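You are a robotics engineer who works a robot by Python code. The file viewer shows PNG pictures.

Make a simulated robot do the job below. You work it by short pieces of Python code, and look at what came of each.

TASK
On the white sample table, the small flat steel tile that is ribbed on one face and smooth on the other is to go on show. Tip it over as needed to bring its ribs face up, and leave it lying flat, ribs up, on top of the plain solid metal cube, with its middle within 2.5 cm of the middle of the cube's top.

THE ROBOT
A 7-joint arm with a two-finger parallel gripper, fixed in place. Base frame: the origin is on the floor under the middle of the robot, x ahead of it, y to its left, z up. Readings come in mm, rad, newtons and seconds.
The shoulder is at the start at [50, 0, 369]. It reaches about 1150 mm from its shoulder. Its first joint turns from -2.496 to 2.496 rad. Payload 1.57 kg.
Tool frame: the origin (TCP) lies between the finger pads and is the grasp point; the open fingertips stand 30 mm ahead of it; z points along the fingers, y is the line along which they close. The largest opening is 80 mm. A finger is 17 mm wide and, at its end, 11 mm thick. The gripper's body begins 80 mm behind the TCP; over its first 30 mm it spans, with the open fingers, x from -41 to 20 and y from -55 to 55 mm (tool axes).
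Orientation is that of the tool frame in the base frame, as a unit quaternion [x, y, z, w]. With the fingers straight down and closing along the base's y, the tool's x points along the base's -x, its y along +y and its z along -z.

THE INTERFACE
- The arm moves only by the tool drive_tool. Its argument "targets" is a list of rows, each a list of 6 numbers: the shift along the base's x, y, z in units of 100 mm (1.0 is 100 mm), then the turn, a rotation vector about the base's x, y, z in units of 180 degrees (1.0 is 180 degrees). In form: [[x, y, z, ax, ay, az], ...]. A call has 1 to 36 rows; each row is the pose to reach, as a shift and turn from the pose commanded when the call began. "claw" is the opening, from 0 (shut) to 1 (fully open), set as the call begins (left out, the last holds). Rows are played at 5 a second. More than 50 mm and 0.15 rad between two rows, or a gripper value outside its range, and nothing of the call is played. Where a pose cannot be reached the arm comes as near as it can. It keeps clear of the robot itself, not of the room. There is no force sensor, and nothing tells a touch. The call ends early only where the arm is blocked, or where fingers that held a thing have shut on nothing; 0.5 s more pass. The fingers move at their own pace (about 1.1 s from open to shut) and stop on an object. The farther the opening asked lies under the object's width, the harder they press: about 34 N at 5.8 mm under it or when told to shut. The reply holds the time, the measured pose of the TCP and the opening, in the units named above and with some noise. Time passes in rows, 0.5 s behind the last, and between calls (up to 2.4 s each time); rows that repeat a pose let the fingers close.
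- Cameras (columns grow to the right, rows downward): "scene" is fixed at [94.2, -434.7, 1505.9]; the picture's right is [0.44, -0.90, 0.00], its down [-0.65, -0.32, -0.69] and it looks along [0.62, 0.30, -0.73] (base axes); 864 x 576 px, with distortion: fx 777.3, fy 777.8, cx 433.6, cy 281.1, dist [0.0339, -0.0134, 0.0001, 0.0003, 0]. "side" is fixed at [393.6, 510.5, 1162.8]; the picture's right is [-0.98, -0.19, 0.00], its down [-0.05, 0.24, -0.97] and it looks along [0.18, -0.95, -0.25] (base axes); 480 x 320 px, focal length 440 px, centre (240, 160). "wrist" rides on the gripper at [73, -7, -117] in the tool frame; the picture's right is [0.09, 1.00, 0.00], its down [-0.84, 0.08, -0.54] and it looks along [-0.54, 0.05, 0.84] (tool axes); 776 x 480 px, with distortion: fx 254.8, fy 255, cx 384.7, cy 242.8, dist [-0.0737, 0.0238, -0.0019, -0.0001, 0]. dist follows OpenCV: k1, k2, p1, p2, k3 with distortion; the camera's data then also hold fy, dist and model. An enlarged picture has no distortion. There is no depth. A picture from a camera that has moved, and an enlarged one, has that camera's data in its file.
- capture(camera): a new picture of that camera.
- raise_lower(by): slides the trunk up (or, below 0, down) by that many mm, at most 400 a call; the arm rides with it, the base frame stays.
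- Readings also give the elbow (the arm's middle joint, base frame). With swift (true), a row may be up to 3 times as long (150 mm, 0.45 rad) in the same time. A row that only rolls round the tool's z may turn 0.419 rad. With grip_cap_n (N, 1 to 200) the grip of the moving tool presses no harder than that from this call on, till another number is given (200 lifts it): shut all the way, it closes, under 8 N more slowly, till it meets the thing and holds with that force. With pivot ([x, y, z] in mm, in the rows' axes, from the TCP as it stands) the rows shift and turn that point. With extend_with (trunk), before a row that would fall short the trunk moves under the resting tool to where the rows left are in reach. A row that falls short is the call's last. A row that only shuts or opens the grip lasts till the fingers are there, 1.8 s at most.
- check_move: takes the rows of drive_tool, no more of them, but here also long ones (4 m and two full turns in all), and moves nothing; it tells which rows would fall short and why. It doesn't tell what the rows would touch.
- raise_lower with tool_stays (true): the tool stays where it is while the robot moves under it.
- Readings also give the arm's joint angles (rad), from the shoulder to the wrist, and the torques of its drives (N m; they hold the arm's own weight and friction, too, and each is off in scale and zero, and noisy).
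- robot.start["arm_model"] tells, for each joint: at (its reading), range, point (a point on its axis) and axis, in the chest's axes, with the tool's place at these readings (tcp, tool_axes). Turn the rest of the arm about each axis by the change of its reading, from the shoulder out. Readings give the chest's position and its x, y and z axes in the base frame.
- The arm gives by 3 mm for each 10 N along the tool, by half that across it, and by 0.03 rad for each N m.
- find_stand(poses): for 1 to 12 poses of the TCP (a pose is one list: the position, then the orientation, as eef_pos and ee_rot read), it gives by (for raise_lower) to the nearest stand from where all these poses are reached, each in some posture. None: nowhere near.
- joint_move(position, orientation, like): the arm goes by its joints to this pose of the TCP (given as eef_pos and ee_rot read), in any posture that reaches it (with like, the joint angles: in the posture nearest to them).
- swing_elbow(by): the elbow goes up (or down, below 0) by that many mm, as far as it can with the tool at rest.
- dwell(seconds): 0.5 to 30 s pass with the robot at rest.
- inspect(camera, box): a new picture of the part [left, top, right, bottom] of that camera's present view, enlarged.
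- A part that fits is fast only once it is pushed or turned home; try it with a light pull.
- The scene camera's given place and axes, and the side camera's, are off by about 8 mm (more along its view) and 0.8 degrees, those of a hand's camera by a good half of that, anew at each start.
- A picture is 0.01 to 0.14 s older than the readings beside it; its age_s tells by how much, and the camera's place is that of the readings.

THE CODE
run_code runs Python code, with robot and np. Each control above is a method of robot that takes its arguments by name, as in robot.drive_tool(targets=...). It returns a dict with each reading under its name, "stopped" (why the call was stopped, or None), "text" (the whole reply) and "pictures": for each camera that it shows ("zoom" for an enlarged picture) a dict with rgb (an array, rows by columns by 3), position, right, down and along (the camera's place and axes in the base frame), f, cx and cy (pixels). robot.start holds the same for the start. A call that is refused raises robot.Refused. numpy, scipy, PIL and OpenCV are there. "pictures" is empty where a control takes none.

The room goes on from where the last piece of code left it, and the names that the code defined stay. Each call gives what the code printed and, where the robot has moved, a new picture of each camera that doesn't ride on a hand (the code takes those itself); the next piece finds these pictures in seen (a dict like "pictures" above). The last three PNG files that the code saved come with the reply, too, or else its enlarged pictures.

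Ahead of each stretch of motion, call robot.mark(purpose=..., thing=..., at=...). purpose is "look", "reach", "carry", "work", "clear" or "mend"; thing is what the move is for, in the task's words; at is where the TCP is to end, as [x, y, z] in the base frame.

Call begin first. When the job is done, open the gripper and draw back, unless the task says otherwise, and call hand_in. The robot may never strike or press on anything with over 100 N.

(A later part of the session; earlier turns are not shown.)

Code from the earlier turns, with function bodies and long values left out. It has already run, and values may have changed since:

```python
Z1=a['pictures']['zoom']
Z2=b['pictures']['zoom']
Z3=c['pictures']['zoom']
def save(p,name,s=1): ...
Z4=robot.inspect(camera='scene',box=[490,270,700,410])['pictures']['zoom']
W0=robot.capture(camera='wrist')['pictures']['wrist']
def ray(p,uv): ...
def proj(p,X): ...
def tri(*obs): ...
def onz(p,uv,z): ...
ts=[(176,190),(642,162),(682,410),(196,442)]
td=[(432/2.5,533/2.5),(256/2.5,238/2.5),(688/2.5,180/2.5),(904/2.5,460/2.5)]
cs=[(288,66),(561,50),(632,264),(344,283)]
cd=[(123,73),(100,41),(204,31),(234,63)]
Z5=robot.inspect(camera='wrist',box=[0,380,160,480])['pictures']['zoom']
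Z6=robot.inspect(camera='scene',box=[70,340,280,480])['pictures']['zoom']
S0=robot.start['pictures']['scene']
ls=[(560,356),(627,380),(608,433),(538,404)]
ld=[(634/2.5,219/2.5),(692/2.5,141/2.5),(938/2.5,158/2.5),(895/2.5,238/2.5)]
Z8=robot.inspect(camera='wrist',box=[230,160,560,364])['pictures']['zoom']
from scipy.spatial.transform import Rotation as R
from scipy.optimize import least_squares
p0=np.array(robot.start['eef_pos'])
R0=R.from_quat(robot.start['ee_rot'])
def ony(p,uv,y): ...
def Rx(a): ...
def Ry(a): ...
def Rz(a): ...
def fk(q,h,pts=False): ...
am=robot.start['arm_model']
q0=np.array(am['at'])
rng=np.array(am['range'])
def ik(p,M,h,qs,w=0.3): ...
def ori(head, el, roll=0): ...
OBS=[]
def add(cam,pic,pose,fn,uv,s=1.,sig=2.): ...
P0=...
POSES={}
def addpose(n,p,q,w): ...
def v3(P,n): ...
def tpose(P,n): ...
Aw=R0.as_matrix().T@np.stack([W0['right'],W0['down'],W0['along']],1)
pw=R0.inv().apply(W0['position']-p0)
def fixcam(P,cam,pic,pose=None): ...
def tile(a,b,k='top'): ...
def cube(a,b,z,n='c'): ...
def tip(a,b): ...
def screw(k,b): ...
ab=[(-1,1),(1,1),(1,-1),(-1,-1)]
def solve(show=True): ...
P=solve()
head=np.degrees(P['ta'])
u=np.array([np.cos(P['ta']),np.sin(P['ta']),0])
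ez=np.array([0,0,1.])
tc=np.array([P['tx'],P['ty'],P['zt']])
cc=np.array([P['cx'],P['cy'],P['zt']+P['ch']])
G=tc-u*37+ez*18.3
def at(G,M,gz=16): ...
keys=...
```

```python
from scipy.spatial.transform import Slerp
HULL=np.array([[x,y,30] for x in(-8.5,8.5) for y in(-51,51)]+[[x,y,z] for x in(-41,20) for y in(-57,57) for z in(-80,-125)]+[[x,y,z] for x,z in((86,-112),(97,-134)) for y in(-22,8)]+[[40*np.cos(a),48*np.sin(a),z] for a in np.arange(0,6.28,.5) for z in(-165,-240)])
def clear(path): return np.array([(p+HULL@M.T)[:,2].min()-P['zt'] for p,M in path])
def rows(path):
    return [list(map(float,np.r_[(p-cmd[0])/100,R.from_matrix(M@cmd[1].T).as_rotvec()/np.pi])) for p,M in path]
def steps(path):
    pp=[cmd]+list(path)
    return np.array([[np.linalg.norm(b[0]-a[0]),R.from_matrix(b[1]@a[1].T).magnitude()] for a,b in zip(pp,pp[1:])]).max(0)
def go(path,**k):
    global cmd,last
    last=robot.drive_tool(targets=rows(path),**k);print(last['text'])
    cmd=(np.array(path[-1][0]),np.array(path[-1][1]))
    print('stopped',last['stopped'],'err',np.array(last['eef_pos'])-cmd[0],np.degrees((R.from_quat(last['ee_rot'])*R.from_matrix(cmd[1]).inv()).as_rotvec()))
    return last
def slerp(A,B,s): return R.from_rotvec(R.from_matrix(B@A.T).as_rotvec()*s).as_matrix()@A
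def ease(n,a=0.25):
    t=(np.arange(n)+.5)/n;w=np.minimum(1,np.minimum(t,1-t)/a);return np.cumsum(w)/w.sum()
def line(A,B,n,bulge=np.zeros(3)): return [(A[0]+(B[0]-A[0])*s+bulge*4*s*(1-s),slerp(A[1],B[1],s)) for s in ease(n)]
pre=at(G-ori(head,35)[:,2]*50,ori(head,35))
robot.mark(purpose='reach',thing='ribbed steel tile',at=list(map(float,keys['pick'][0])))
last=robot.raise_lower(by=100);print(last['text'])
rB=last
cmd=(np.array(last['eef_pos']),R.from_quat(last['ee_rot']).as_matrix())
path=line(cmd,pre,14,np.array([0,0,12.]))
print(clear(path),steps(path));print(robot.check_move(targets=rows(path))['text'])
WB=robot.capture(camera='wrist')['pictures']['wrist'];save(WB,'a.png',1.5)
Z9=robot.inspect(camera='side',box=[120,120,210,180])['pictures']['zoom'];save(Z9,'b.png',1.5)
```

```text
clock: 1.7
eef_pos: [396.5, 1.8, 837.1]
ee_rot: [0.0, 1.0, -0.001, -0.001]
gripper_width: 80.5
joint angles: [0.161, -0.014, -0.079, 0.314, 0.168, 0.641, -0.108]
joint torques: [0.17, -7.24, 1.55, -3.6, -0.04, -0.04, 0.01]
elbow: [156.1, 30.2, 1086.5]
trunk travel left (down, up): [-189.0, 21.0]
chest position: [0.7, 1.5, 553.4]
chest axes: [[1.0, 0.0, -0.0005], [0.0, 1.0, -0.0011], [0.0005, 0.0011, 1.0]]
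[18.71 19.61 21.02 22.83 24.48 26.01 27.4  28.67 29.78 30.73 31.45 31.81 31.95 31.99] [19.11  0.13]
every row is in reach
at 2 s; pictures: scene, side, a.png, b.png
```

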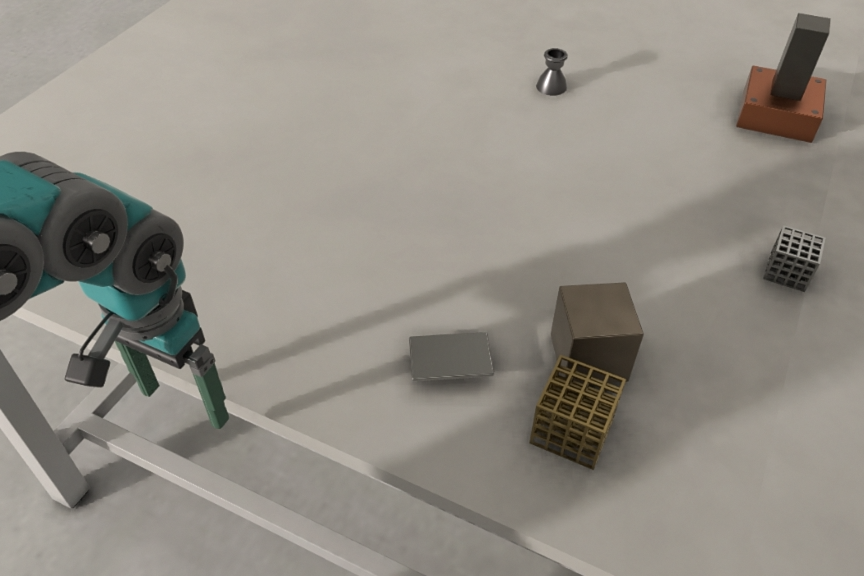

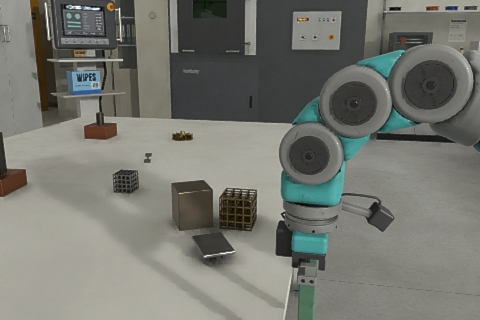

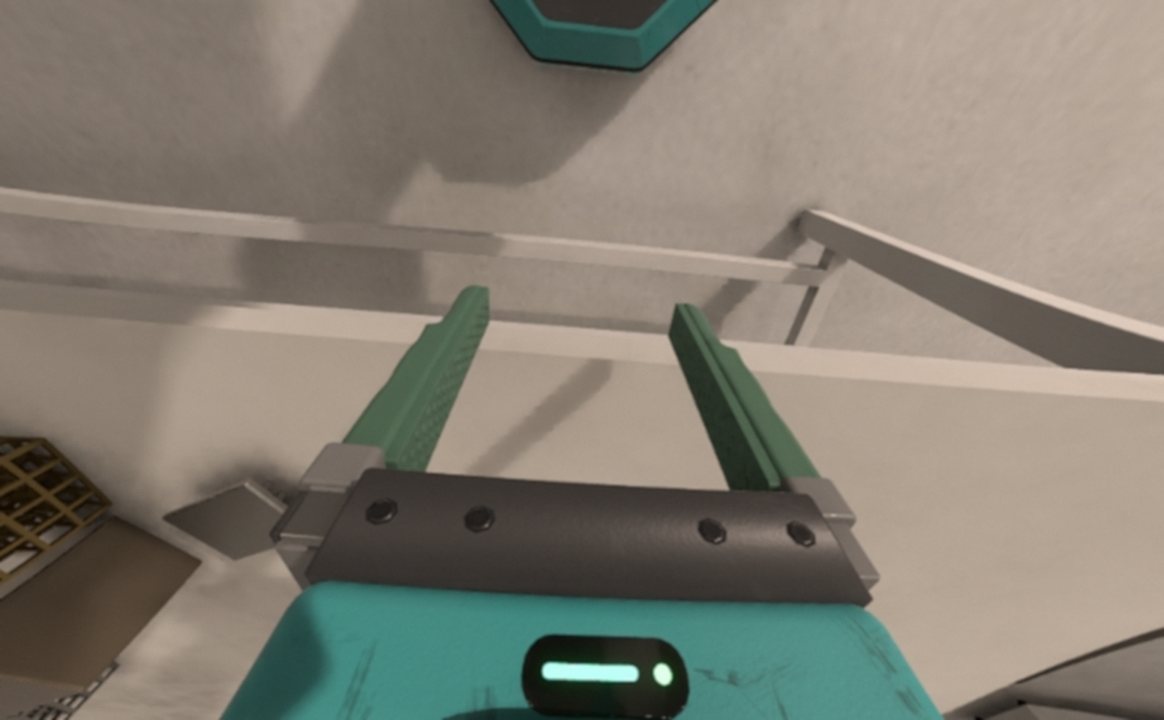

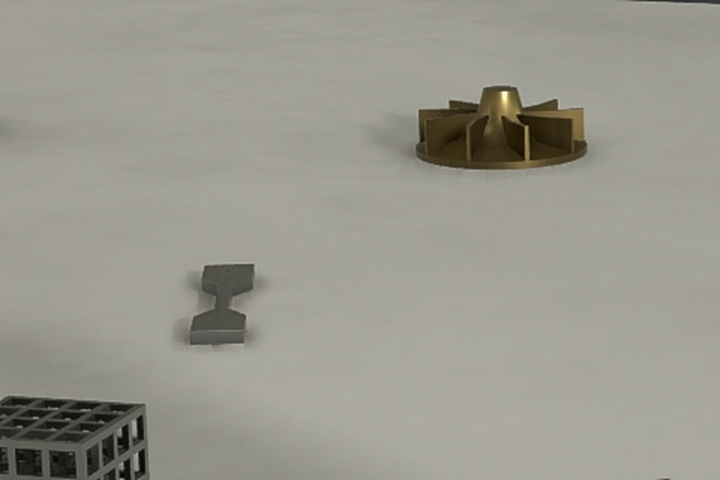

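```python
ZB1=robot.inspect(camera='wrist',box=[40,290,200,390])['pictures']['zoom']
ZB2=robot.inspect(camera='scene',box=[95,330,251,434])['pictures']['zoom']
cmd=(np.array([396.3,1.0,837.0]),ori(0,90))
path=line(cmd,pre,14,np.array([0,0,14.]))
rC=go(path)
WC=robot.capture(camera='wrist')['pictures']['wrist'];save(WC,'a.png',1.5)
ZC1=robot.inspect(camera='scene',box=[300,280,510,420])['pictures']['zoom'];save(ZC1,'b.png',1.4)
ZC2=robot.inspect(camera='side',box=[175,200,295,280])['pictures']['zoom'];save(ZC2,'c.png',2.5)
```

```text
clock: 5.9
eef_pos: [530.9, -143.3, 843.3]
ee_rot: [0.437, 0.773, -0.228, 0.4]
gripper_width: 80.5
joint angles: [0.33, -0.04, -0.408, 0.407, 0.136, 0.311, 0.862]
joint torques: [0.12, -7.9, 4.6, -3.8, -0.94, -0.42, -0.1]
elbow: [207.9, 139.3, 997.9]
joints allow a turn about the tool's z of: [2.443, -4.538]
trunk travel left (down, up): [-189.0, 21.0]
chest position: [0.9, 1.7, 553.1]
chest axes: [[1.0, 0.0, -0.0007], [0.0, 1.0, -0.0014], [0.0007, 0.0014, 1.0]]
stopped None err [-1.01 -0.44 -1.47] [0.08 0.24 0.24]
at 6 s; pictures: scene, side, a.png, b.png, c.png
```

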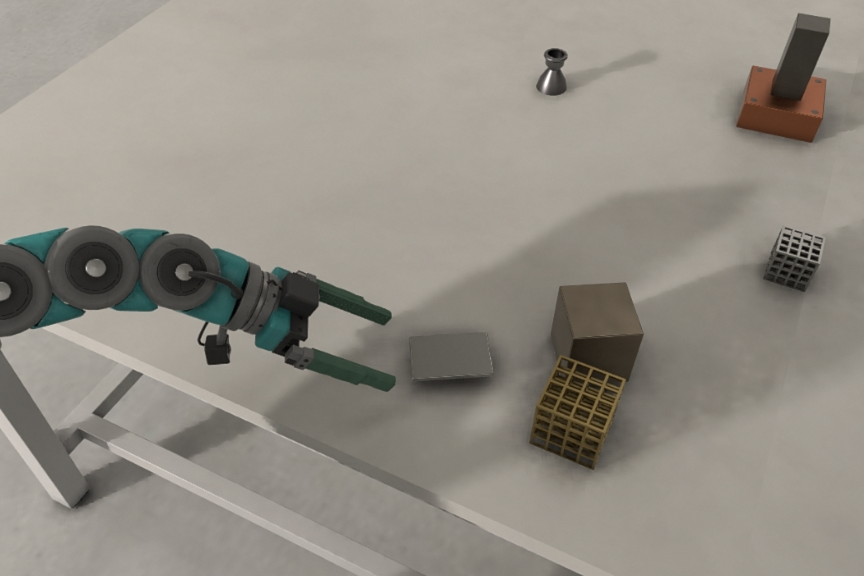

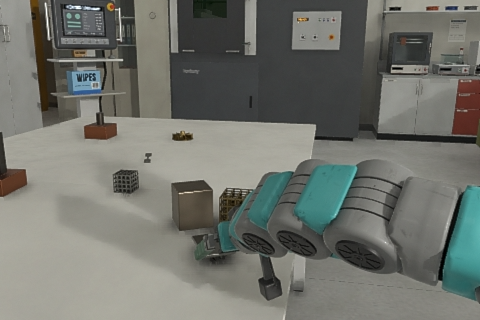

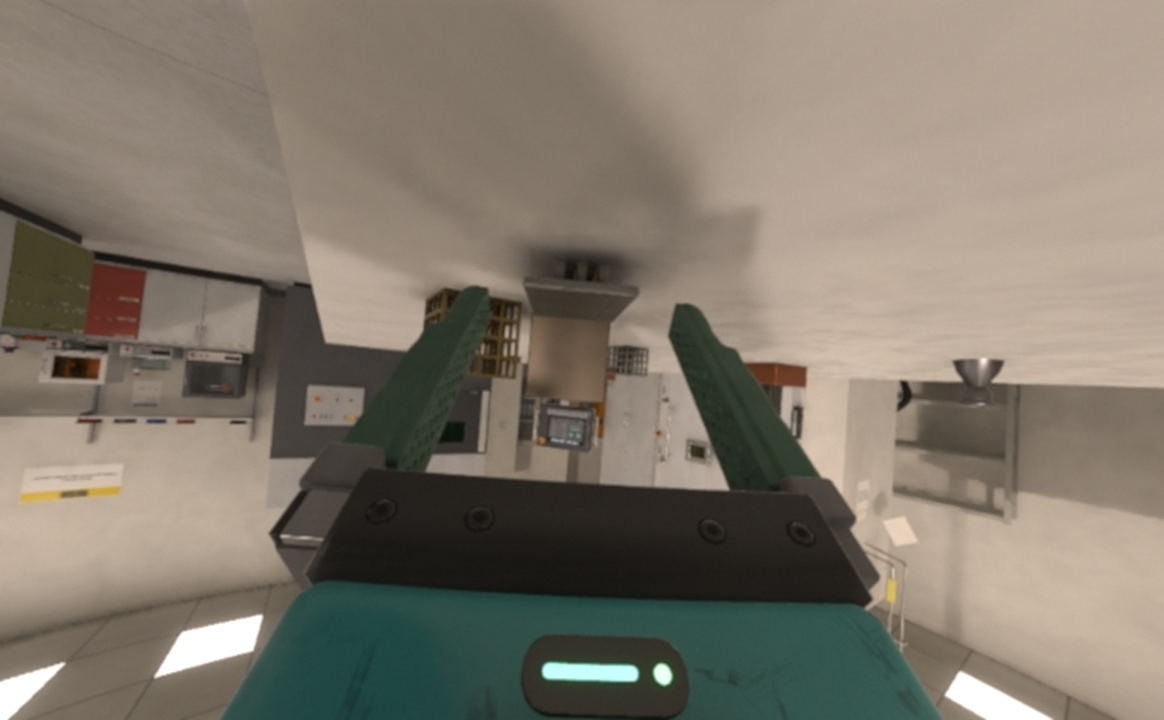

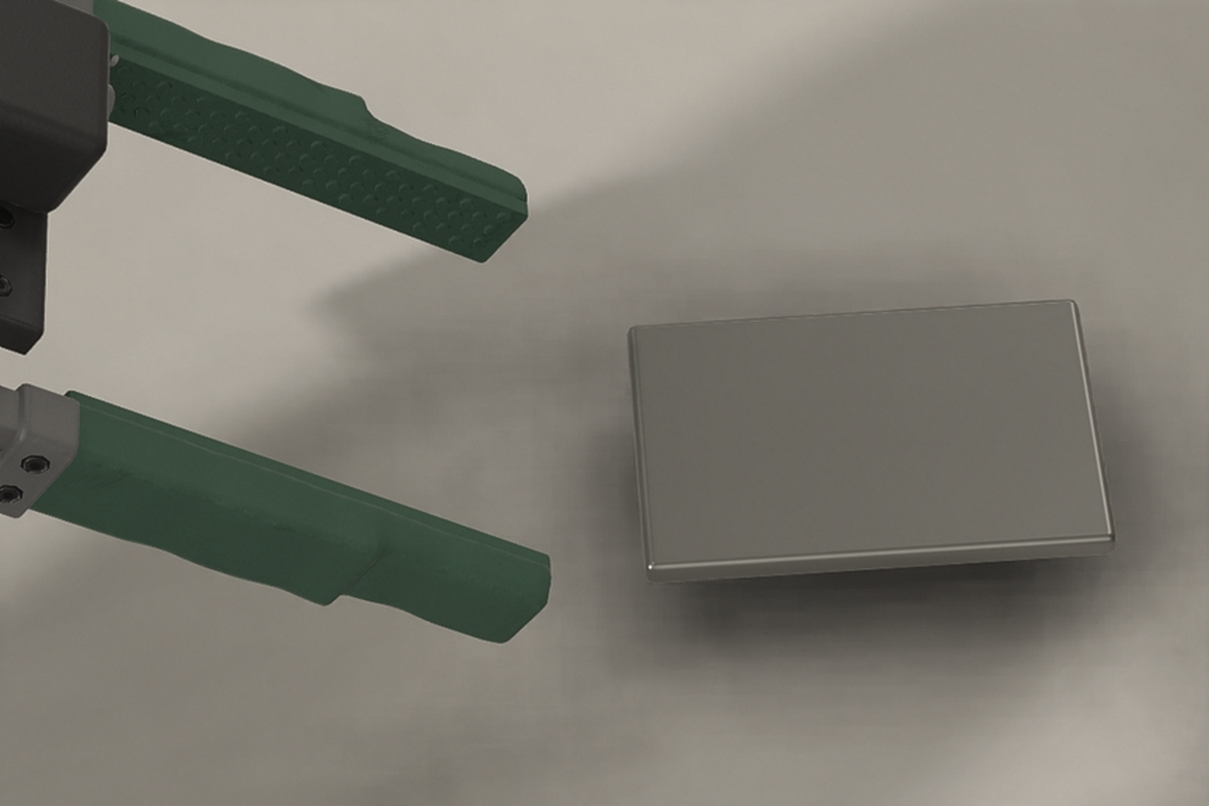

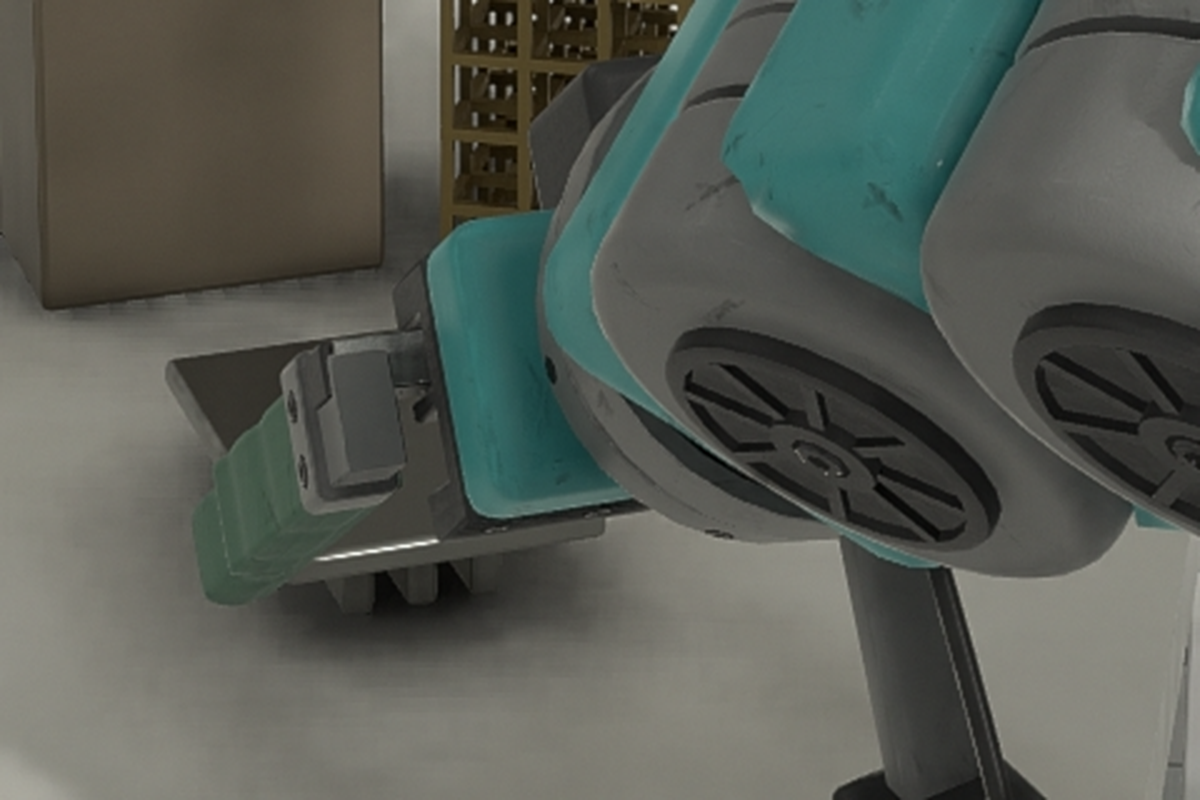

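```python
ZC3=robot.inspect(camera='wrist',box=[290,160,480,277])['pictures']['zoom'];save(ZC3,'a.png',1.5)
save(ZB1,'b.png',1.5);save(ZB2,'c.png',1.4)
print(fk(np.array(rC['joint angles']),552)[0], R.from_quat(rC['ee_rot']).inv().apply(ZC3['position']-np.array(rC['eef_pos'])),R.from_quat(rB['ee_rot']).inv().apply(ZB1['position']-np.array(rB['eef_pos'])))
for r_,Z in ((rC,ZC3),(rB,ZB1),(robot.start,Z8)):
    print((R.from_quat(r_['ee_rot']).as_matrix().T@np.stack([Z['right'],Z['down'],Z['along']],1)).ravel()*100)
```

```text
[ 531.05 -145.39  842.33] [  71.15   -7.2  -117.18] [  73.04   -7.84 -118.24]
[  9.23 -83.66 -54.    99.57   7.84   4.88   0.14 -54.22  84.02]
[  9.44 -83.61 -54.05  99.55   7.97   5.07   0.06 -54.28  83.98]
[  9.15 -83.68 -53.97  99.58   7.66   5.01  -0.06 -54.22  84.03]
at 6 s; pictures: a.png, b.png, c.png
```

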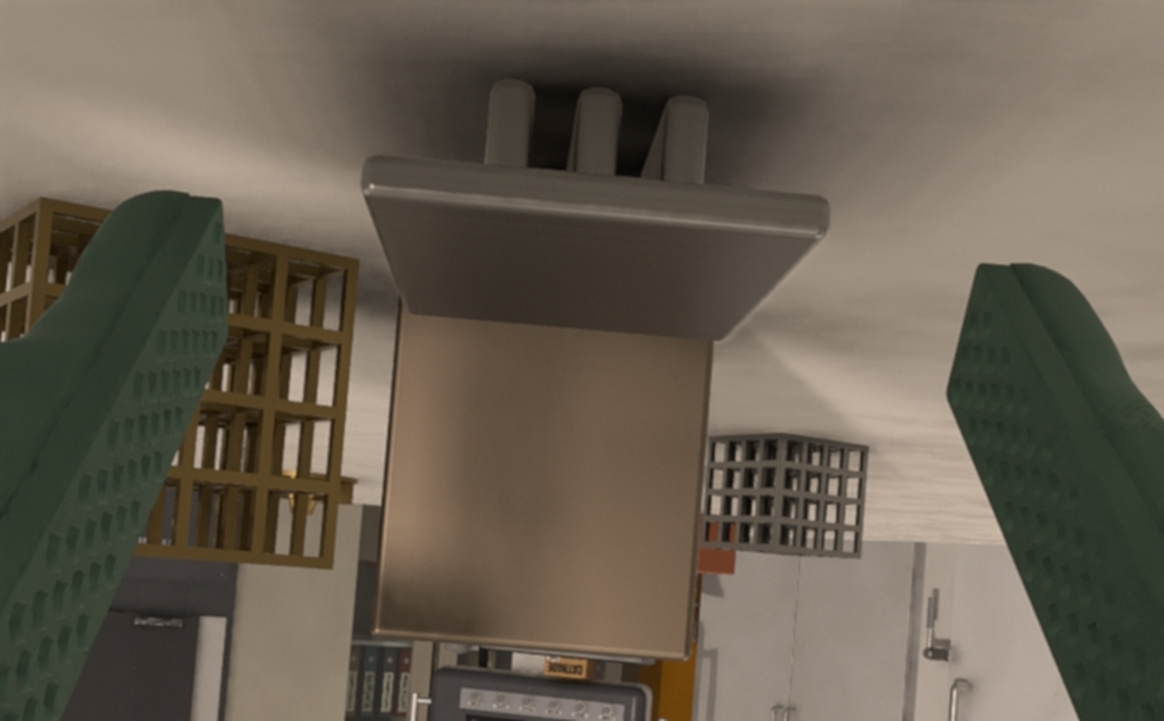

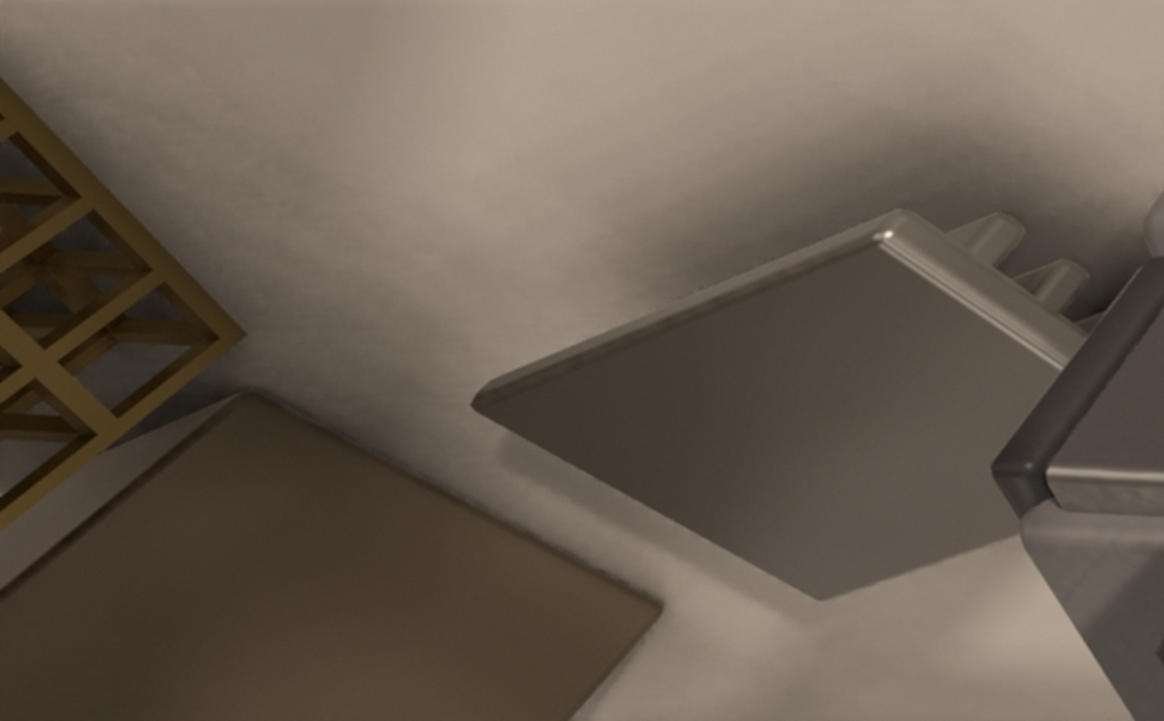

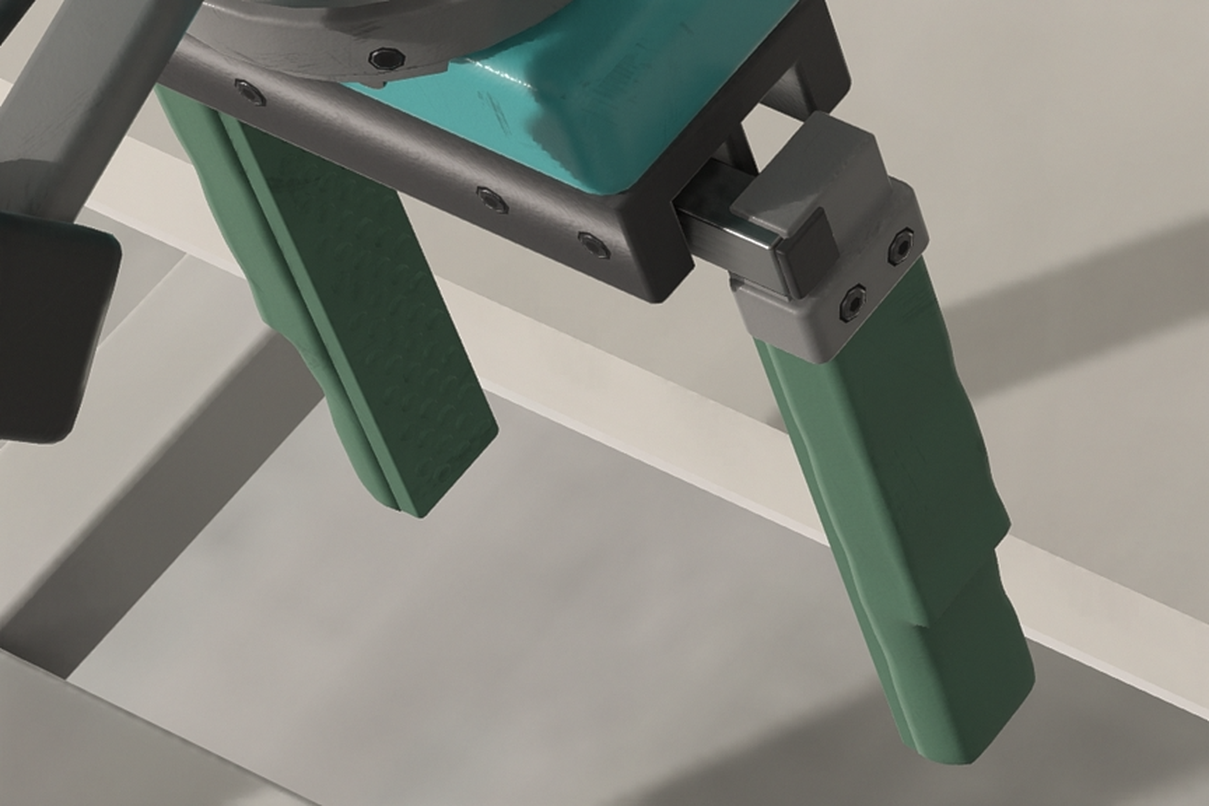

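```python
pw=np.array([72.55,-7.2,-117.35])
Aw=R.from_matrix([R.from_quat(r_['ee_rot']).as_matrix().T@np.stack([Z['right'],Z['down'],Z['along']],1) for r_,Z in ((rC,ZC3),(rB,ZB1),(robot.start,Z8))]).mean().as_matrix()
def fromcam(Z):
    M=R.from_matrix(np.stack([Z['right'],Z['down'],Z['along']],1)).as_matrix()@Aw.T
    return Z['position']-M@pw,M
def addposeZ(n,Z,w):
    p,M=fromcam(Z);addpose(n,p,R.from_matrix(M).as_quat(),w);print(n,p)
addposeZ('A',Z8,80.3);addposeZ('B',ZB1,80.3);addposeZ('C',ZC3,80.3)
for fn,uv in [(tile(-1,-1,'und'),(363,153)),(tile(-1,-1),(360,193)),(tile(-1,1,'und'),(832,197)),(tile(-1,1),(829,238)),(tile(1,-1),(409,314)),(tile(1,1),(724,342)),(tile(-1,-1,'rib'),(491,77)),(tile(-1,1,'rib'),(711,97)),
  (cube(-1,-1,1),(372,637)),(cube(-1,1,1),(690,661)),(cube(1,1,0,'l'),(0,0)),(cube(-1,1,0,'l'),(359,260)),(cube(-1,1,1,'l'),(333,569)),(cube(-1,-1,0,'l'),(42,197)),
  (tip(1,-1),(222,198)),(tip(-1,-1),(228,334)),(tip(1,1),(977,263)),(tip(-1,1),(946,393))]:
    if uv!=(0,0): add('wrist',ZC3,'C',fn,uv,1.5,2)
for fn,uv in [(tile(-1,-1),(881,243)),(tile(-1,-1,'und'),(901,205)),(tile(1,-1),(467,406)),(tile(1,1),(820,603)),(cube(-1,-1,1),(0,0)),(cube(-1,-1,0),(250,388)),(cube(-1,1,0),(667,606)),(cube(-1,1,0,'l'),(247,335)),(tile(-1,-1,'rib'),(1004,208))]:
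    if uv!=(0,0): add('wrist',ZB1,'B',fn,uv,1.5,3)
for fn,uv in [(tip(1,1),(422,519)),(tip(-1,1),(499,430)),(screw('sb',-1),(593,245)),(screw('sa',-1),(491,200)),(screw('sa',1),(249,92))]: add('scene',ZB2,'B',fn,uv,1.4,2)
for fn,uv in [(tip(1,1),(484,263)),(tip(-1,1),(528,214)),(tip(-1,-1),(549,556))]: add('scene',ZC1,'C',fn,uv,1.4,1.5)
P=solve()
print(tpose(P,'C')[0],cmd[0])
```

```text
A [396.51   2.2  738.31]
B [396.07   1.28 838.03]
C [ 531.26 -144.19  844.33]
tx 577.9±0.7; ty -221.6±0.7; ta -1.035±0.003; L 88.2±0.5; W 58.3±0.3; H 21.0±0.3; t 5.1±0.2; RL 58.1±1.3; RW 29.3±0.4; zt 791.3±0.8; cx 658.9±1.0; cy -357.5±1.1; ca -1.032±0.005; cw 73.4±0.4; ch 83.6±0.4; lx 559.7±0.8; ly -372.5±1.0; la -1.570±0.005; lw 69.3±0.4; lh 69.1±0.5; fw 8.0±0.1; fz 29.2±0.6; sx 18.8±0.4; sa 18.4±0.2; sb 33.5±0.3; sz -88.0±0.7; scenep0 -0.5±2.7; scener0 -0.008±0.002; scenep1 4.2±2.1; scener1 0.003±0.003; scenep2 5.5±2.2; scener2 -0.005±0.002; sidep0 6.6±2.7; sider0 0.002±0.003; sidep1 1.3±2.8; sider1 0.000±0.003; sidep2 6.1±3.1; sider2 -0.008±0.003; wristp0 -0.7±0.2; wristr0 -0.001±0.002; wristp1 4.3±0.5; wristr1 -0.005±0.001; wristp2 -4.7±0.6; wristr2 0.002±0.002; Ap0 0.1±0.4; Ar0 -0.001±0.002; Ap1 -0.7±0.4; Ar1 -0.001±0.002; Ap2 0.5±0.5; Ar2 0.000±0.002; Bp0 -0.0±0.4; Br0 -0.000±0.002; Bp1 -0.1±0.4; Br1 0.000±0.002; Bp2 -0.0±0.5; Br2 -0.001±0.001; Cp0 0.0±0.5; Cr0 0.000±0.002; Cp1 0.8±0.5; Cr1 0.000±0.002; Cp2 -0.4±0.5; Cr2 -0.001±0.002
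rms 0.4804997129525332 [(20, 'scene', array([-2.1, -0.1]))]
[ 531.29 -143.39  843.91] [ 531.91 -142.86  844.77]
at 6 s; pictures: none, as the robot has not moved
```

```python
head=np.degrees(P['ta']);u=np.array([np.cos(P['ta']),np.sin(P['ta']),0]);v=np.array([-u[1],u[0],0])
tc=np.array([P['tx'],P['ty'],P['zt']]);cc=np.array([P['cx'],P['cy'],P['zt']+P['ch']])
M1=ori(head,35)
upc=tc+u*(-P['L']/2+20.5)+ez*(3.8+16*np.cos(np.radians(35)))
pick=(upc-M1@np.array([-8,0,29.3])+np.array([.3,.3,.5]),M1)
path=line(cmd,pick,7);print(pick[0],clear(path),steps(path))
robot.mark(purpose='reach',thing='ribbed steel tile',at=list(map(float,pick[0])))
rD=go(path,claw=0.88)
ZD1=robot.inspect(camera='wrist',box=[290,160,480,277])['pictures']['zoom'];save(ZD1,'a.png',1.5)
ZD2=robot.inspect(camera='scene',box=[360,305,516,409])['pictures']['zoom'];save(ZD2,'b.png',1.4)
print(fromcam(ZD1)[0])
```

```text
[ 551.56 -176.46  818.96] [27.9  23.72 18.83 13.95  9.07  4.88  3.49] [8.84 0.  ]
clock: 7.8
eef_pos: [552.1, -177.5, 819.3]
ee_rot: [0.438, 0.772, -0.226, 0.402]
gripper_width: 70.2
joint angles: [0.375, -0.019, -0.398, 0.417, 0.127, 0.272, 0.866]
joint torques: [0.02, -8.91, 4.26, -2.97, -0.96, -0.53, -0.06]
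elbow: [236.1, 119.9, 989.8]
joints allow a turn about the tool's z of: [2.443, -4.538]
trunk travel left (down, up): [-189.0, 21.0]
chest position: [1.0, 1.6, 553.1]
chest axes: [[1.0, 0.0, -0.0009], [0.0, 1.0, -0.0013], [0.0009, 0.0013, 1.0]]
stopped None err [ 0.54 -1.04  0.34] [ 0.17 -0.11  0.23]
[ 552.6  -176.74  818.91]
at 8 s; pictures: scene, side, a.png, b.png
```

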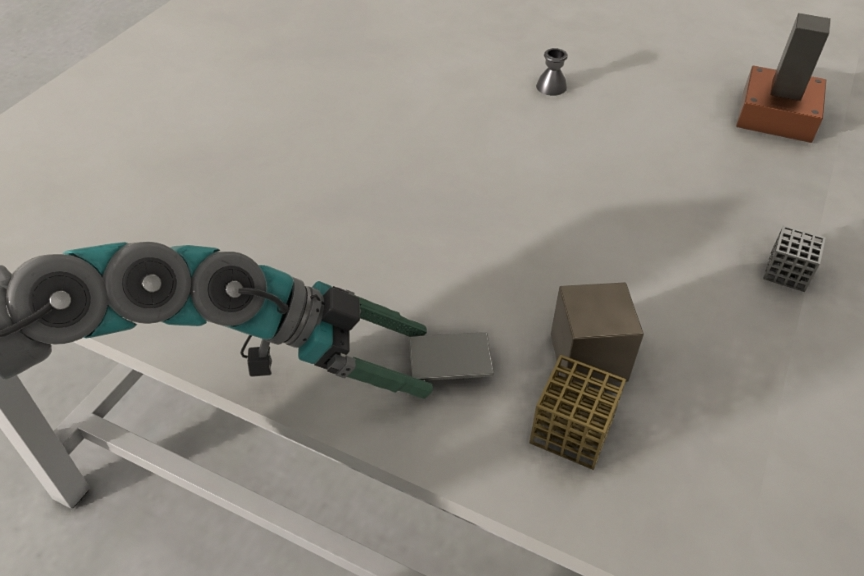

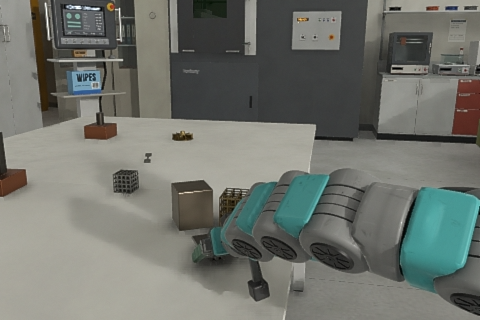

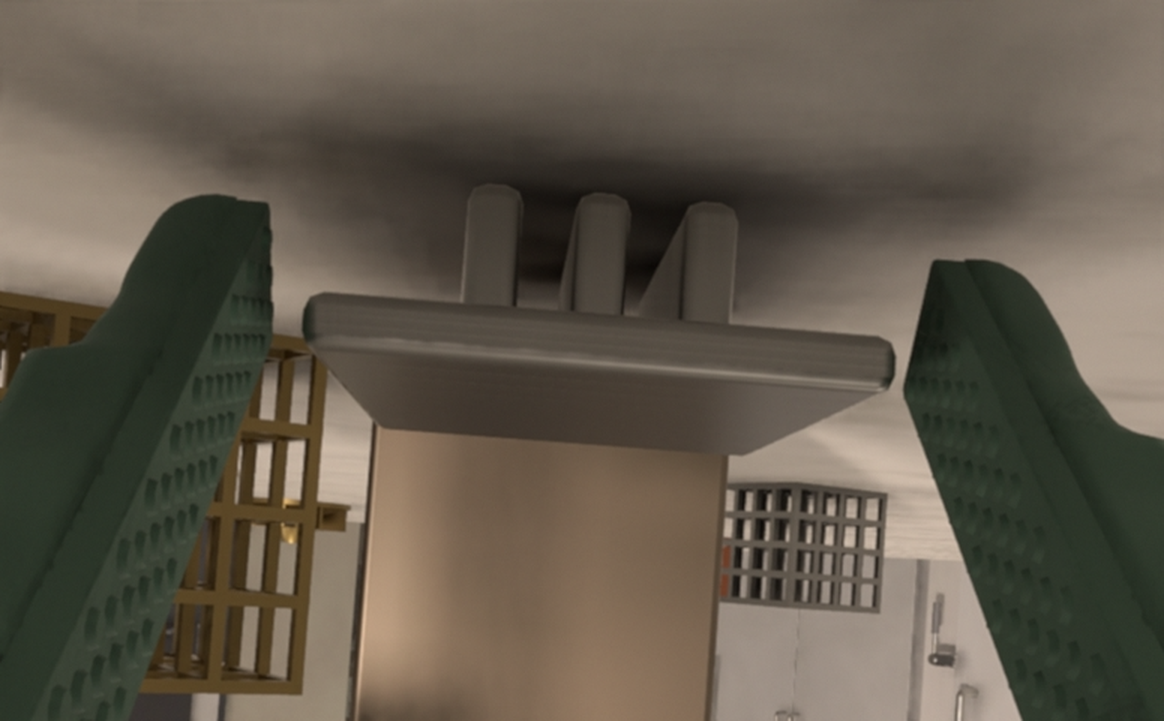

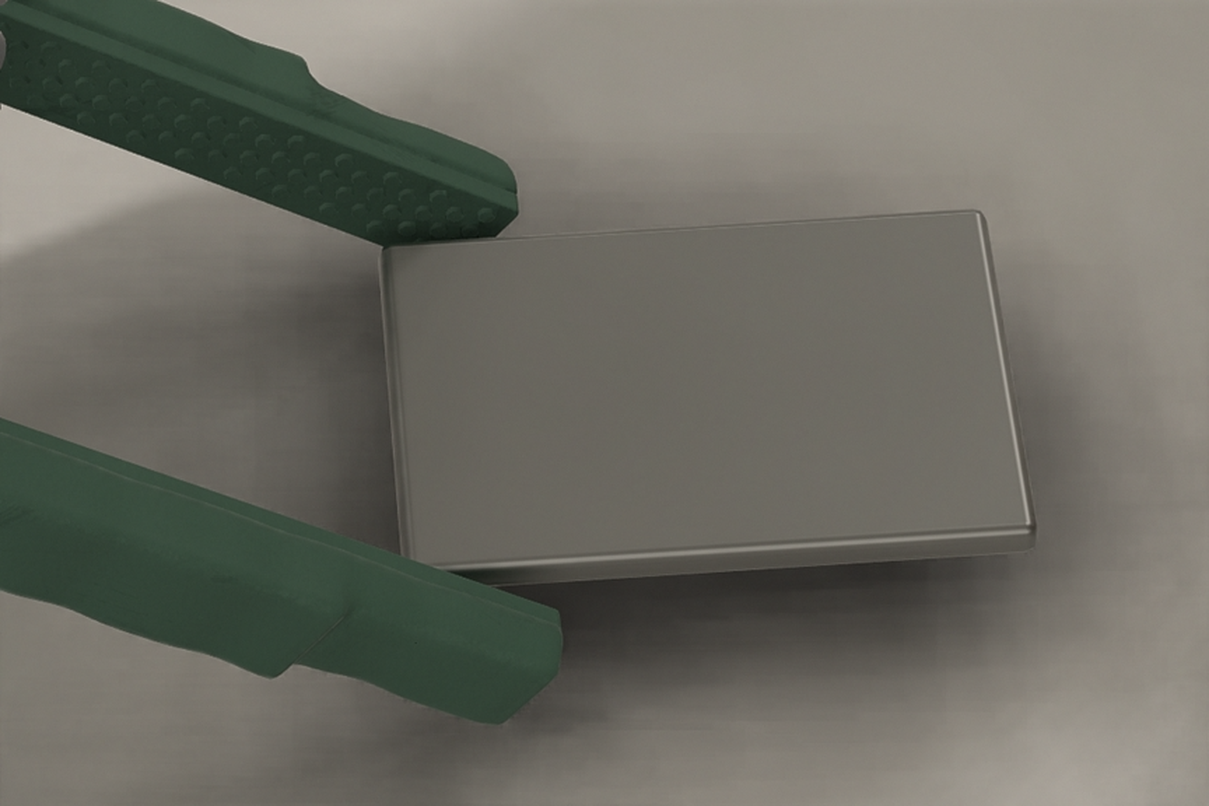

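```python
rE=go([cmd],claw=0)
ZE1=robot.inspect(camera='wrist',box=[290,160,480,277])['pictures']['zoom'];save(ZE1,'a.png',1.5)
TP=np.array([[a*P['L']/2,b*P['W']/2,z] for a in(-1,1) for b in(-1,1) for z in(P['H'],P['H']-P['t'])]+[[a*P['RL']/2,b*P['RW']/2,0] for a in(-1,1) for b in(-1,1)])
TT=(tc+TP@Rz(P['ta']).T-pick[0])@M1   # tile corners in the tool frame
Et=(tc+u*P['L']/2+ez*P['H']-pick[0])@M1;Nt=(tc-u*P['L']/2+ez*(P['H']-2.5)-pick[0])@M1;print(Et,Nt)
Et[1]=0
E=tc+u*32
M2=ori(head,18,-180);p2=E+ez*14-M2@Et
n=33;s_roll=np.r_[np.zeros(4),ease(n-4,0.2)];s_all=ease(n,0.2)
from scipy.interpolate import PchipInterpolator as PC
zz=PC([0,1,4,9,17,28,33,34],[pick[0][2],pick[0][2]+3,pick[0][2]+27,pick[0][2]+50,p2[2]+5,p2[2]+2,p2[2],p2[2]])(np.arange(1,n+1))
path=[]
for i in range(n):
    p=pick[0]+(p2-pick[0])*s_roll[i];p[2]=zz[i]
    path.append((p,ori(head,35-17*s_roll[i],-180*s_roll[i])))
print(p2,steps(path));print(clear(path));print(np.array([(p+TT@M.T)[:,2].min()-P['zt'] for p,M in path]))
print('min y',min((p+TT@M.T)[:,1].min() for p,M in path),'max u',max((((p+TT@M.T)-cc)@u).max() for p,M in path))
print(robot.check_move(targets=rows(path))['text'])
```

```text
clock: 9.0
eef_pos: [552.0, -177.3, 819.2]
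ee_rot: [0.437, 0.772, -0.227, 0.403]
gripper_width: 59.6
joint angles: [0.375, -0.019, -0.4, 0.417, 0.127, 0.271, 0.867]
joint torques: [-0.71, -6.15, 4.26, -0.77, -0.43, 1.3, -0.04]
elbow: [236.1, 119.9, 989.8]
joints allow a turn about the tool's z of: [2.443, -4.538]
trunk travel left (down, up): [-189.0, 21.0]
chest position: [1.0, 1.5, 553.2]
chest axes: [[1.0, -0.0001, -0.0008], [0.0001, 1.0, -0.0012], [0.0008, 0.0012, 1.0]]
stopped None err [ 0.44 -0.84  0.24] [-0.01 -0.12  0.3 ]
[-49.87  -0.41  82.79] [ 2.79 -0.41 11.95]
[ 561.92 -194.7   878.31] [9.33 0.14]
[ 6.49 13.19 22.51 30.49 35.81 39.74 42.16 42.97 42.1  40.07 38.08 36.38 35.   33.92 33.14 32.62 32.32 32.5  32.43 32.12 32.61 33.93 36.07 39.
 42.7  47.11 52.16 57.46 61.97 65.43 67.83 69.22 69.65]
[ 3.    9.7  19.02 27.   32.68 37.68 41.89 45.21 47.56 49.26 50.11 50.56 50.57 48.97 44.98 40.48 35.5  30.39 25.55 21.12 17.16 13.35 10.27  8.03
  6.7   6.32  6.95  8.47 10.25 11.83 13.04 13.77 14.  ]
min y -274.45677614002193 max u -104.31713170316283
every row is in reach
at 9 s; pictures: scene, side, a.png
```

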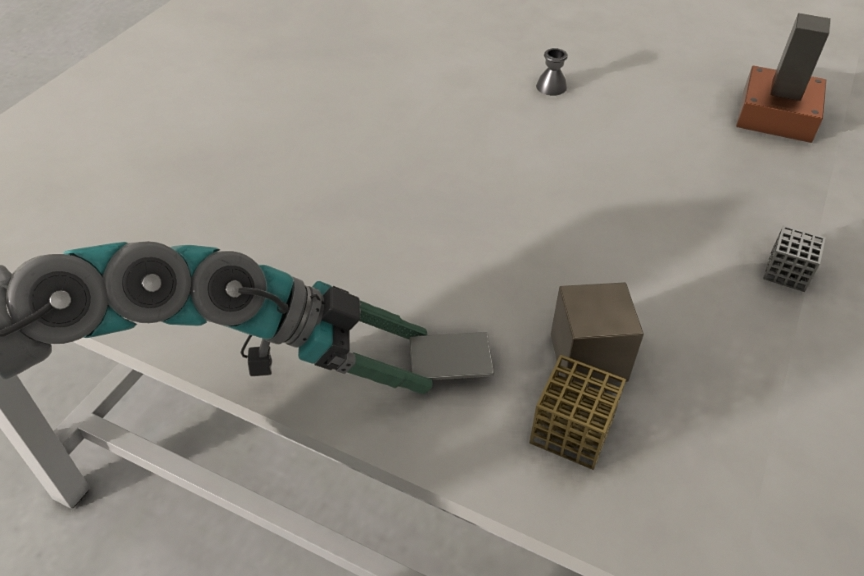

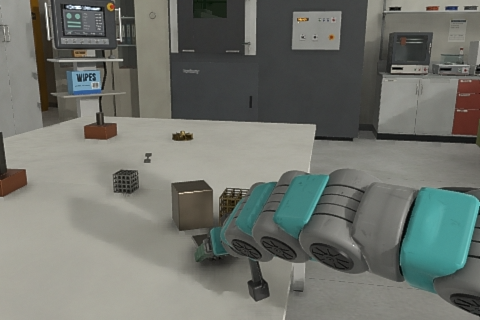

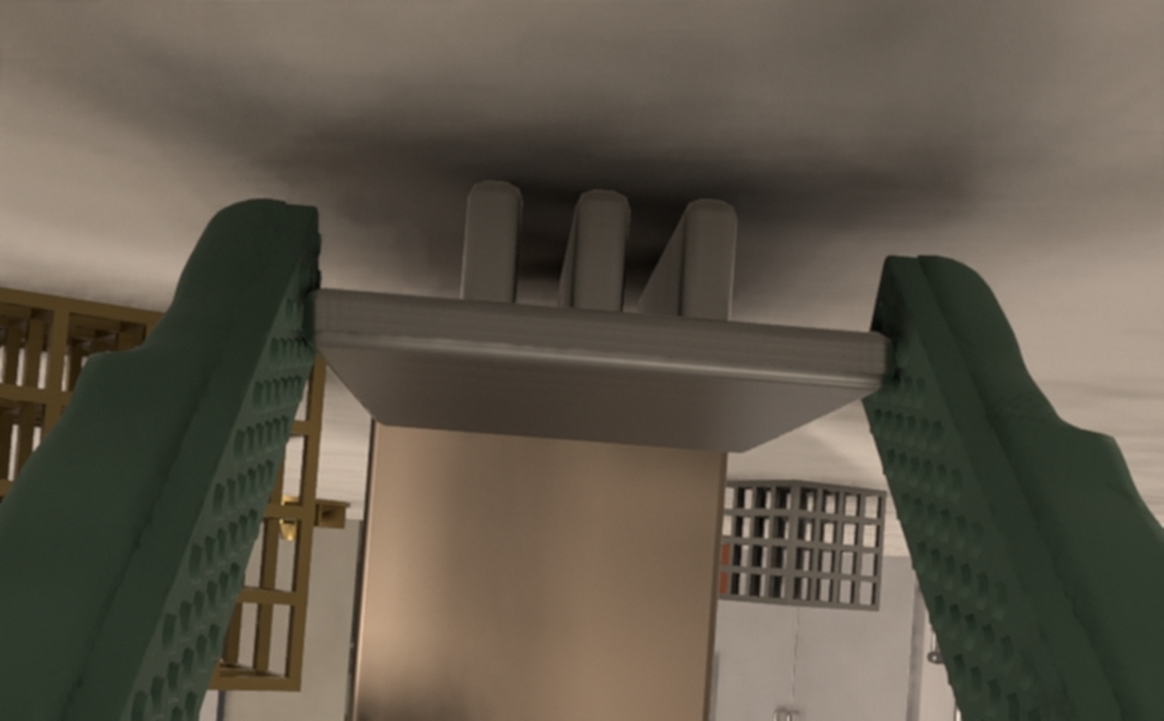

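```python
zz=PC([0,1,4,9,18,24,32,33,34],[pick[0][2],pick[0][2]+3,pick[0][2]+27,pick[0][2]+53,p2[2]+16,p2[2]+19,p2[2]+0.7,p2[2],p2[2]])(np.arange(1,n+1))
for i in range(n): path[i][0][2]=zz[i]
print(np.array([(p+TT@M.T)[:,2].min()-P['zt'] for p,M in path]))
robot.mark(purpose='work',thing='ribbed steel tile',at=list(map(float,p2)))
rF=go(path)
ZF1=robot.inspect(camera='wrist',box=[290,160,480,277])['pictures']['zoom'];save(ZF1,'a.png',1.5)
ZF2=robot.inspect(camera='scene',box=[340,265,550,405])['pictures']['zoom'];save(ZF2,'b.png',1.4)
ZF3=robot.inspect(camera='side',box=[165,195,285,275])['pictures']['zoom'];save(ZF3,'c.png',2.5)
print(fromcam(ZF1)[0])
```

```text
[ 3.    9.6  18.83 27.   33.14 38.67 43.46 47.45 50.56 53.03 54.62 55.79 56.55 55.76 52.68 49.22 45.44 41.43 37.49 33.96 30.85 27.81 25.37 23.59
 21.94 20.11 18.48 17.27 16.26 15.4  14.71 14.31 14.  ]
clock: 16.1
eef_pos: [561.2, -195.4, 877.8]
ee_rot: [0.703, -0.401, 0.51, 0.291]
gripper_width: 59.6
joint angles: [0.066, 0.0, -0.199, 0.457, -0.949, 0.279, -1.531]
joint torques: [0.16, -16.34, -0.94, -12.08, -2.45, 0.27, -0.02]
elbow: [216.4, 79.3, 1019.6]
joints allow a turn about the tool's z of: [5.411, -1.571]
trunk travel left (down, up): [-189.0, 21.0]
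chest position: [1.2, 1.4, 553.1]
chest axes: [[1.0, 0.0, -0.0012], [0.0, 1.0, -0.001], [0.0012, 0.001, 1.0]]
stopped None err [-0.72 -0.7  -0.51] [ 0.06  0.05 -0.13]
[ 562.2  -195.82  879.55]
at 16 s; pictures: scene, side, a.png, b.png, c.png
```

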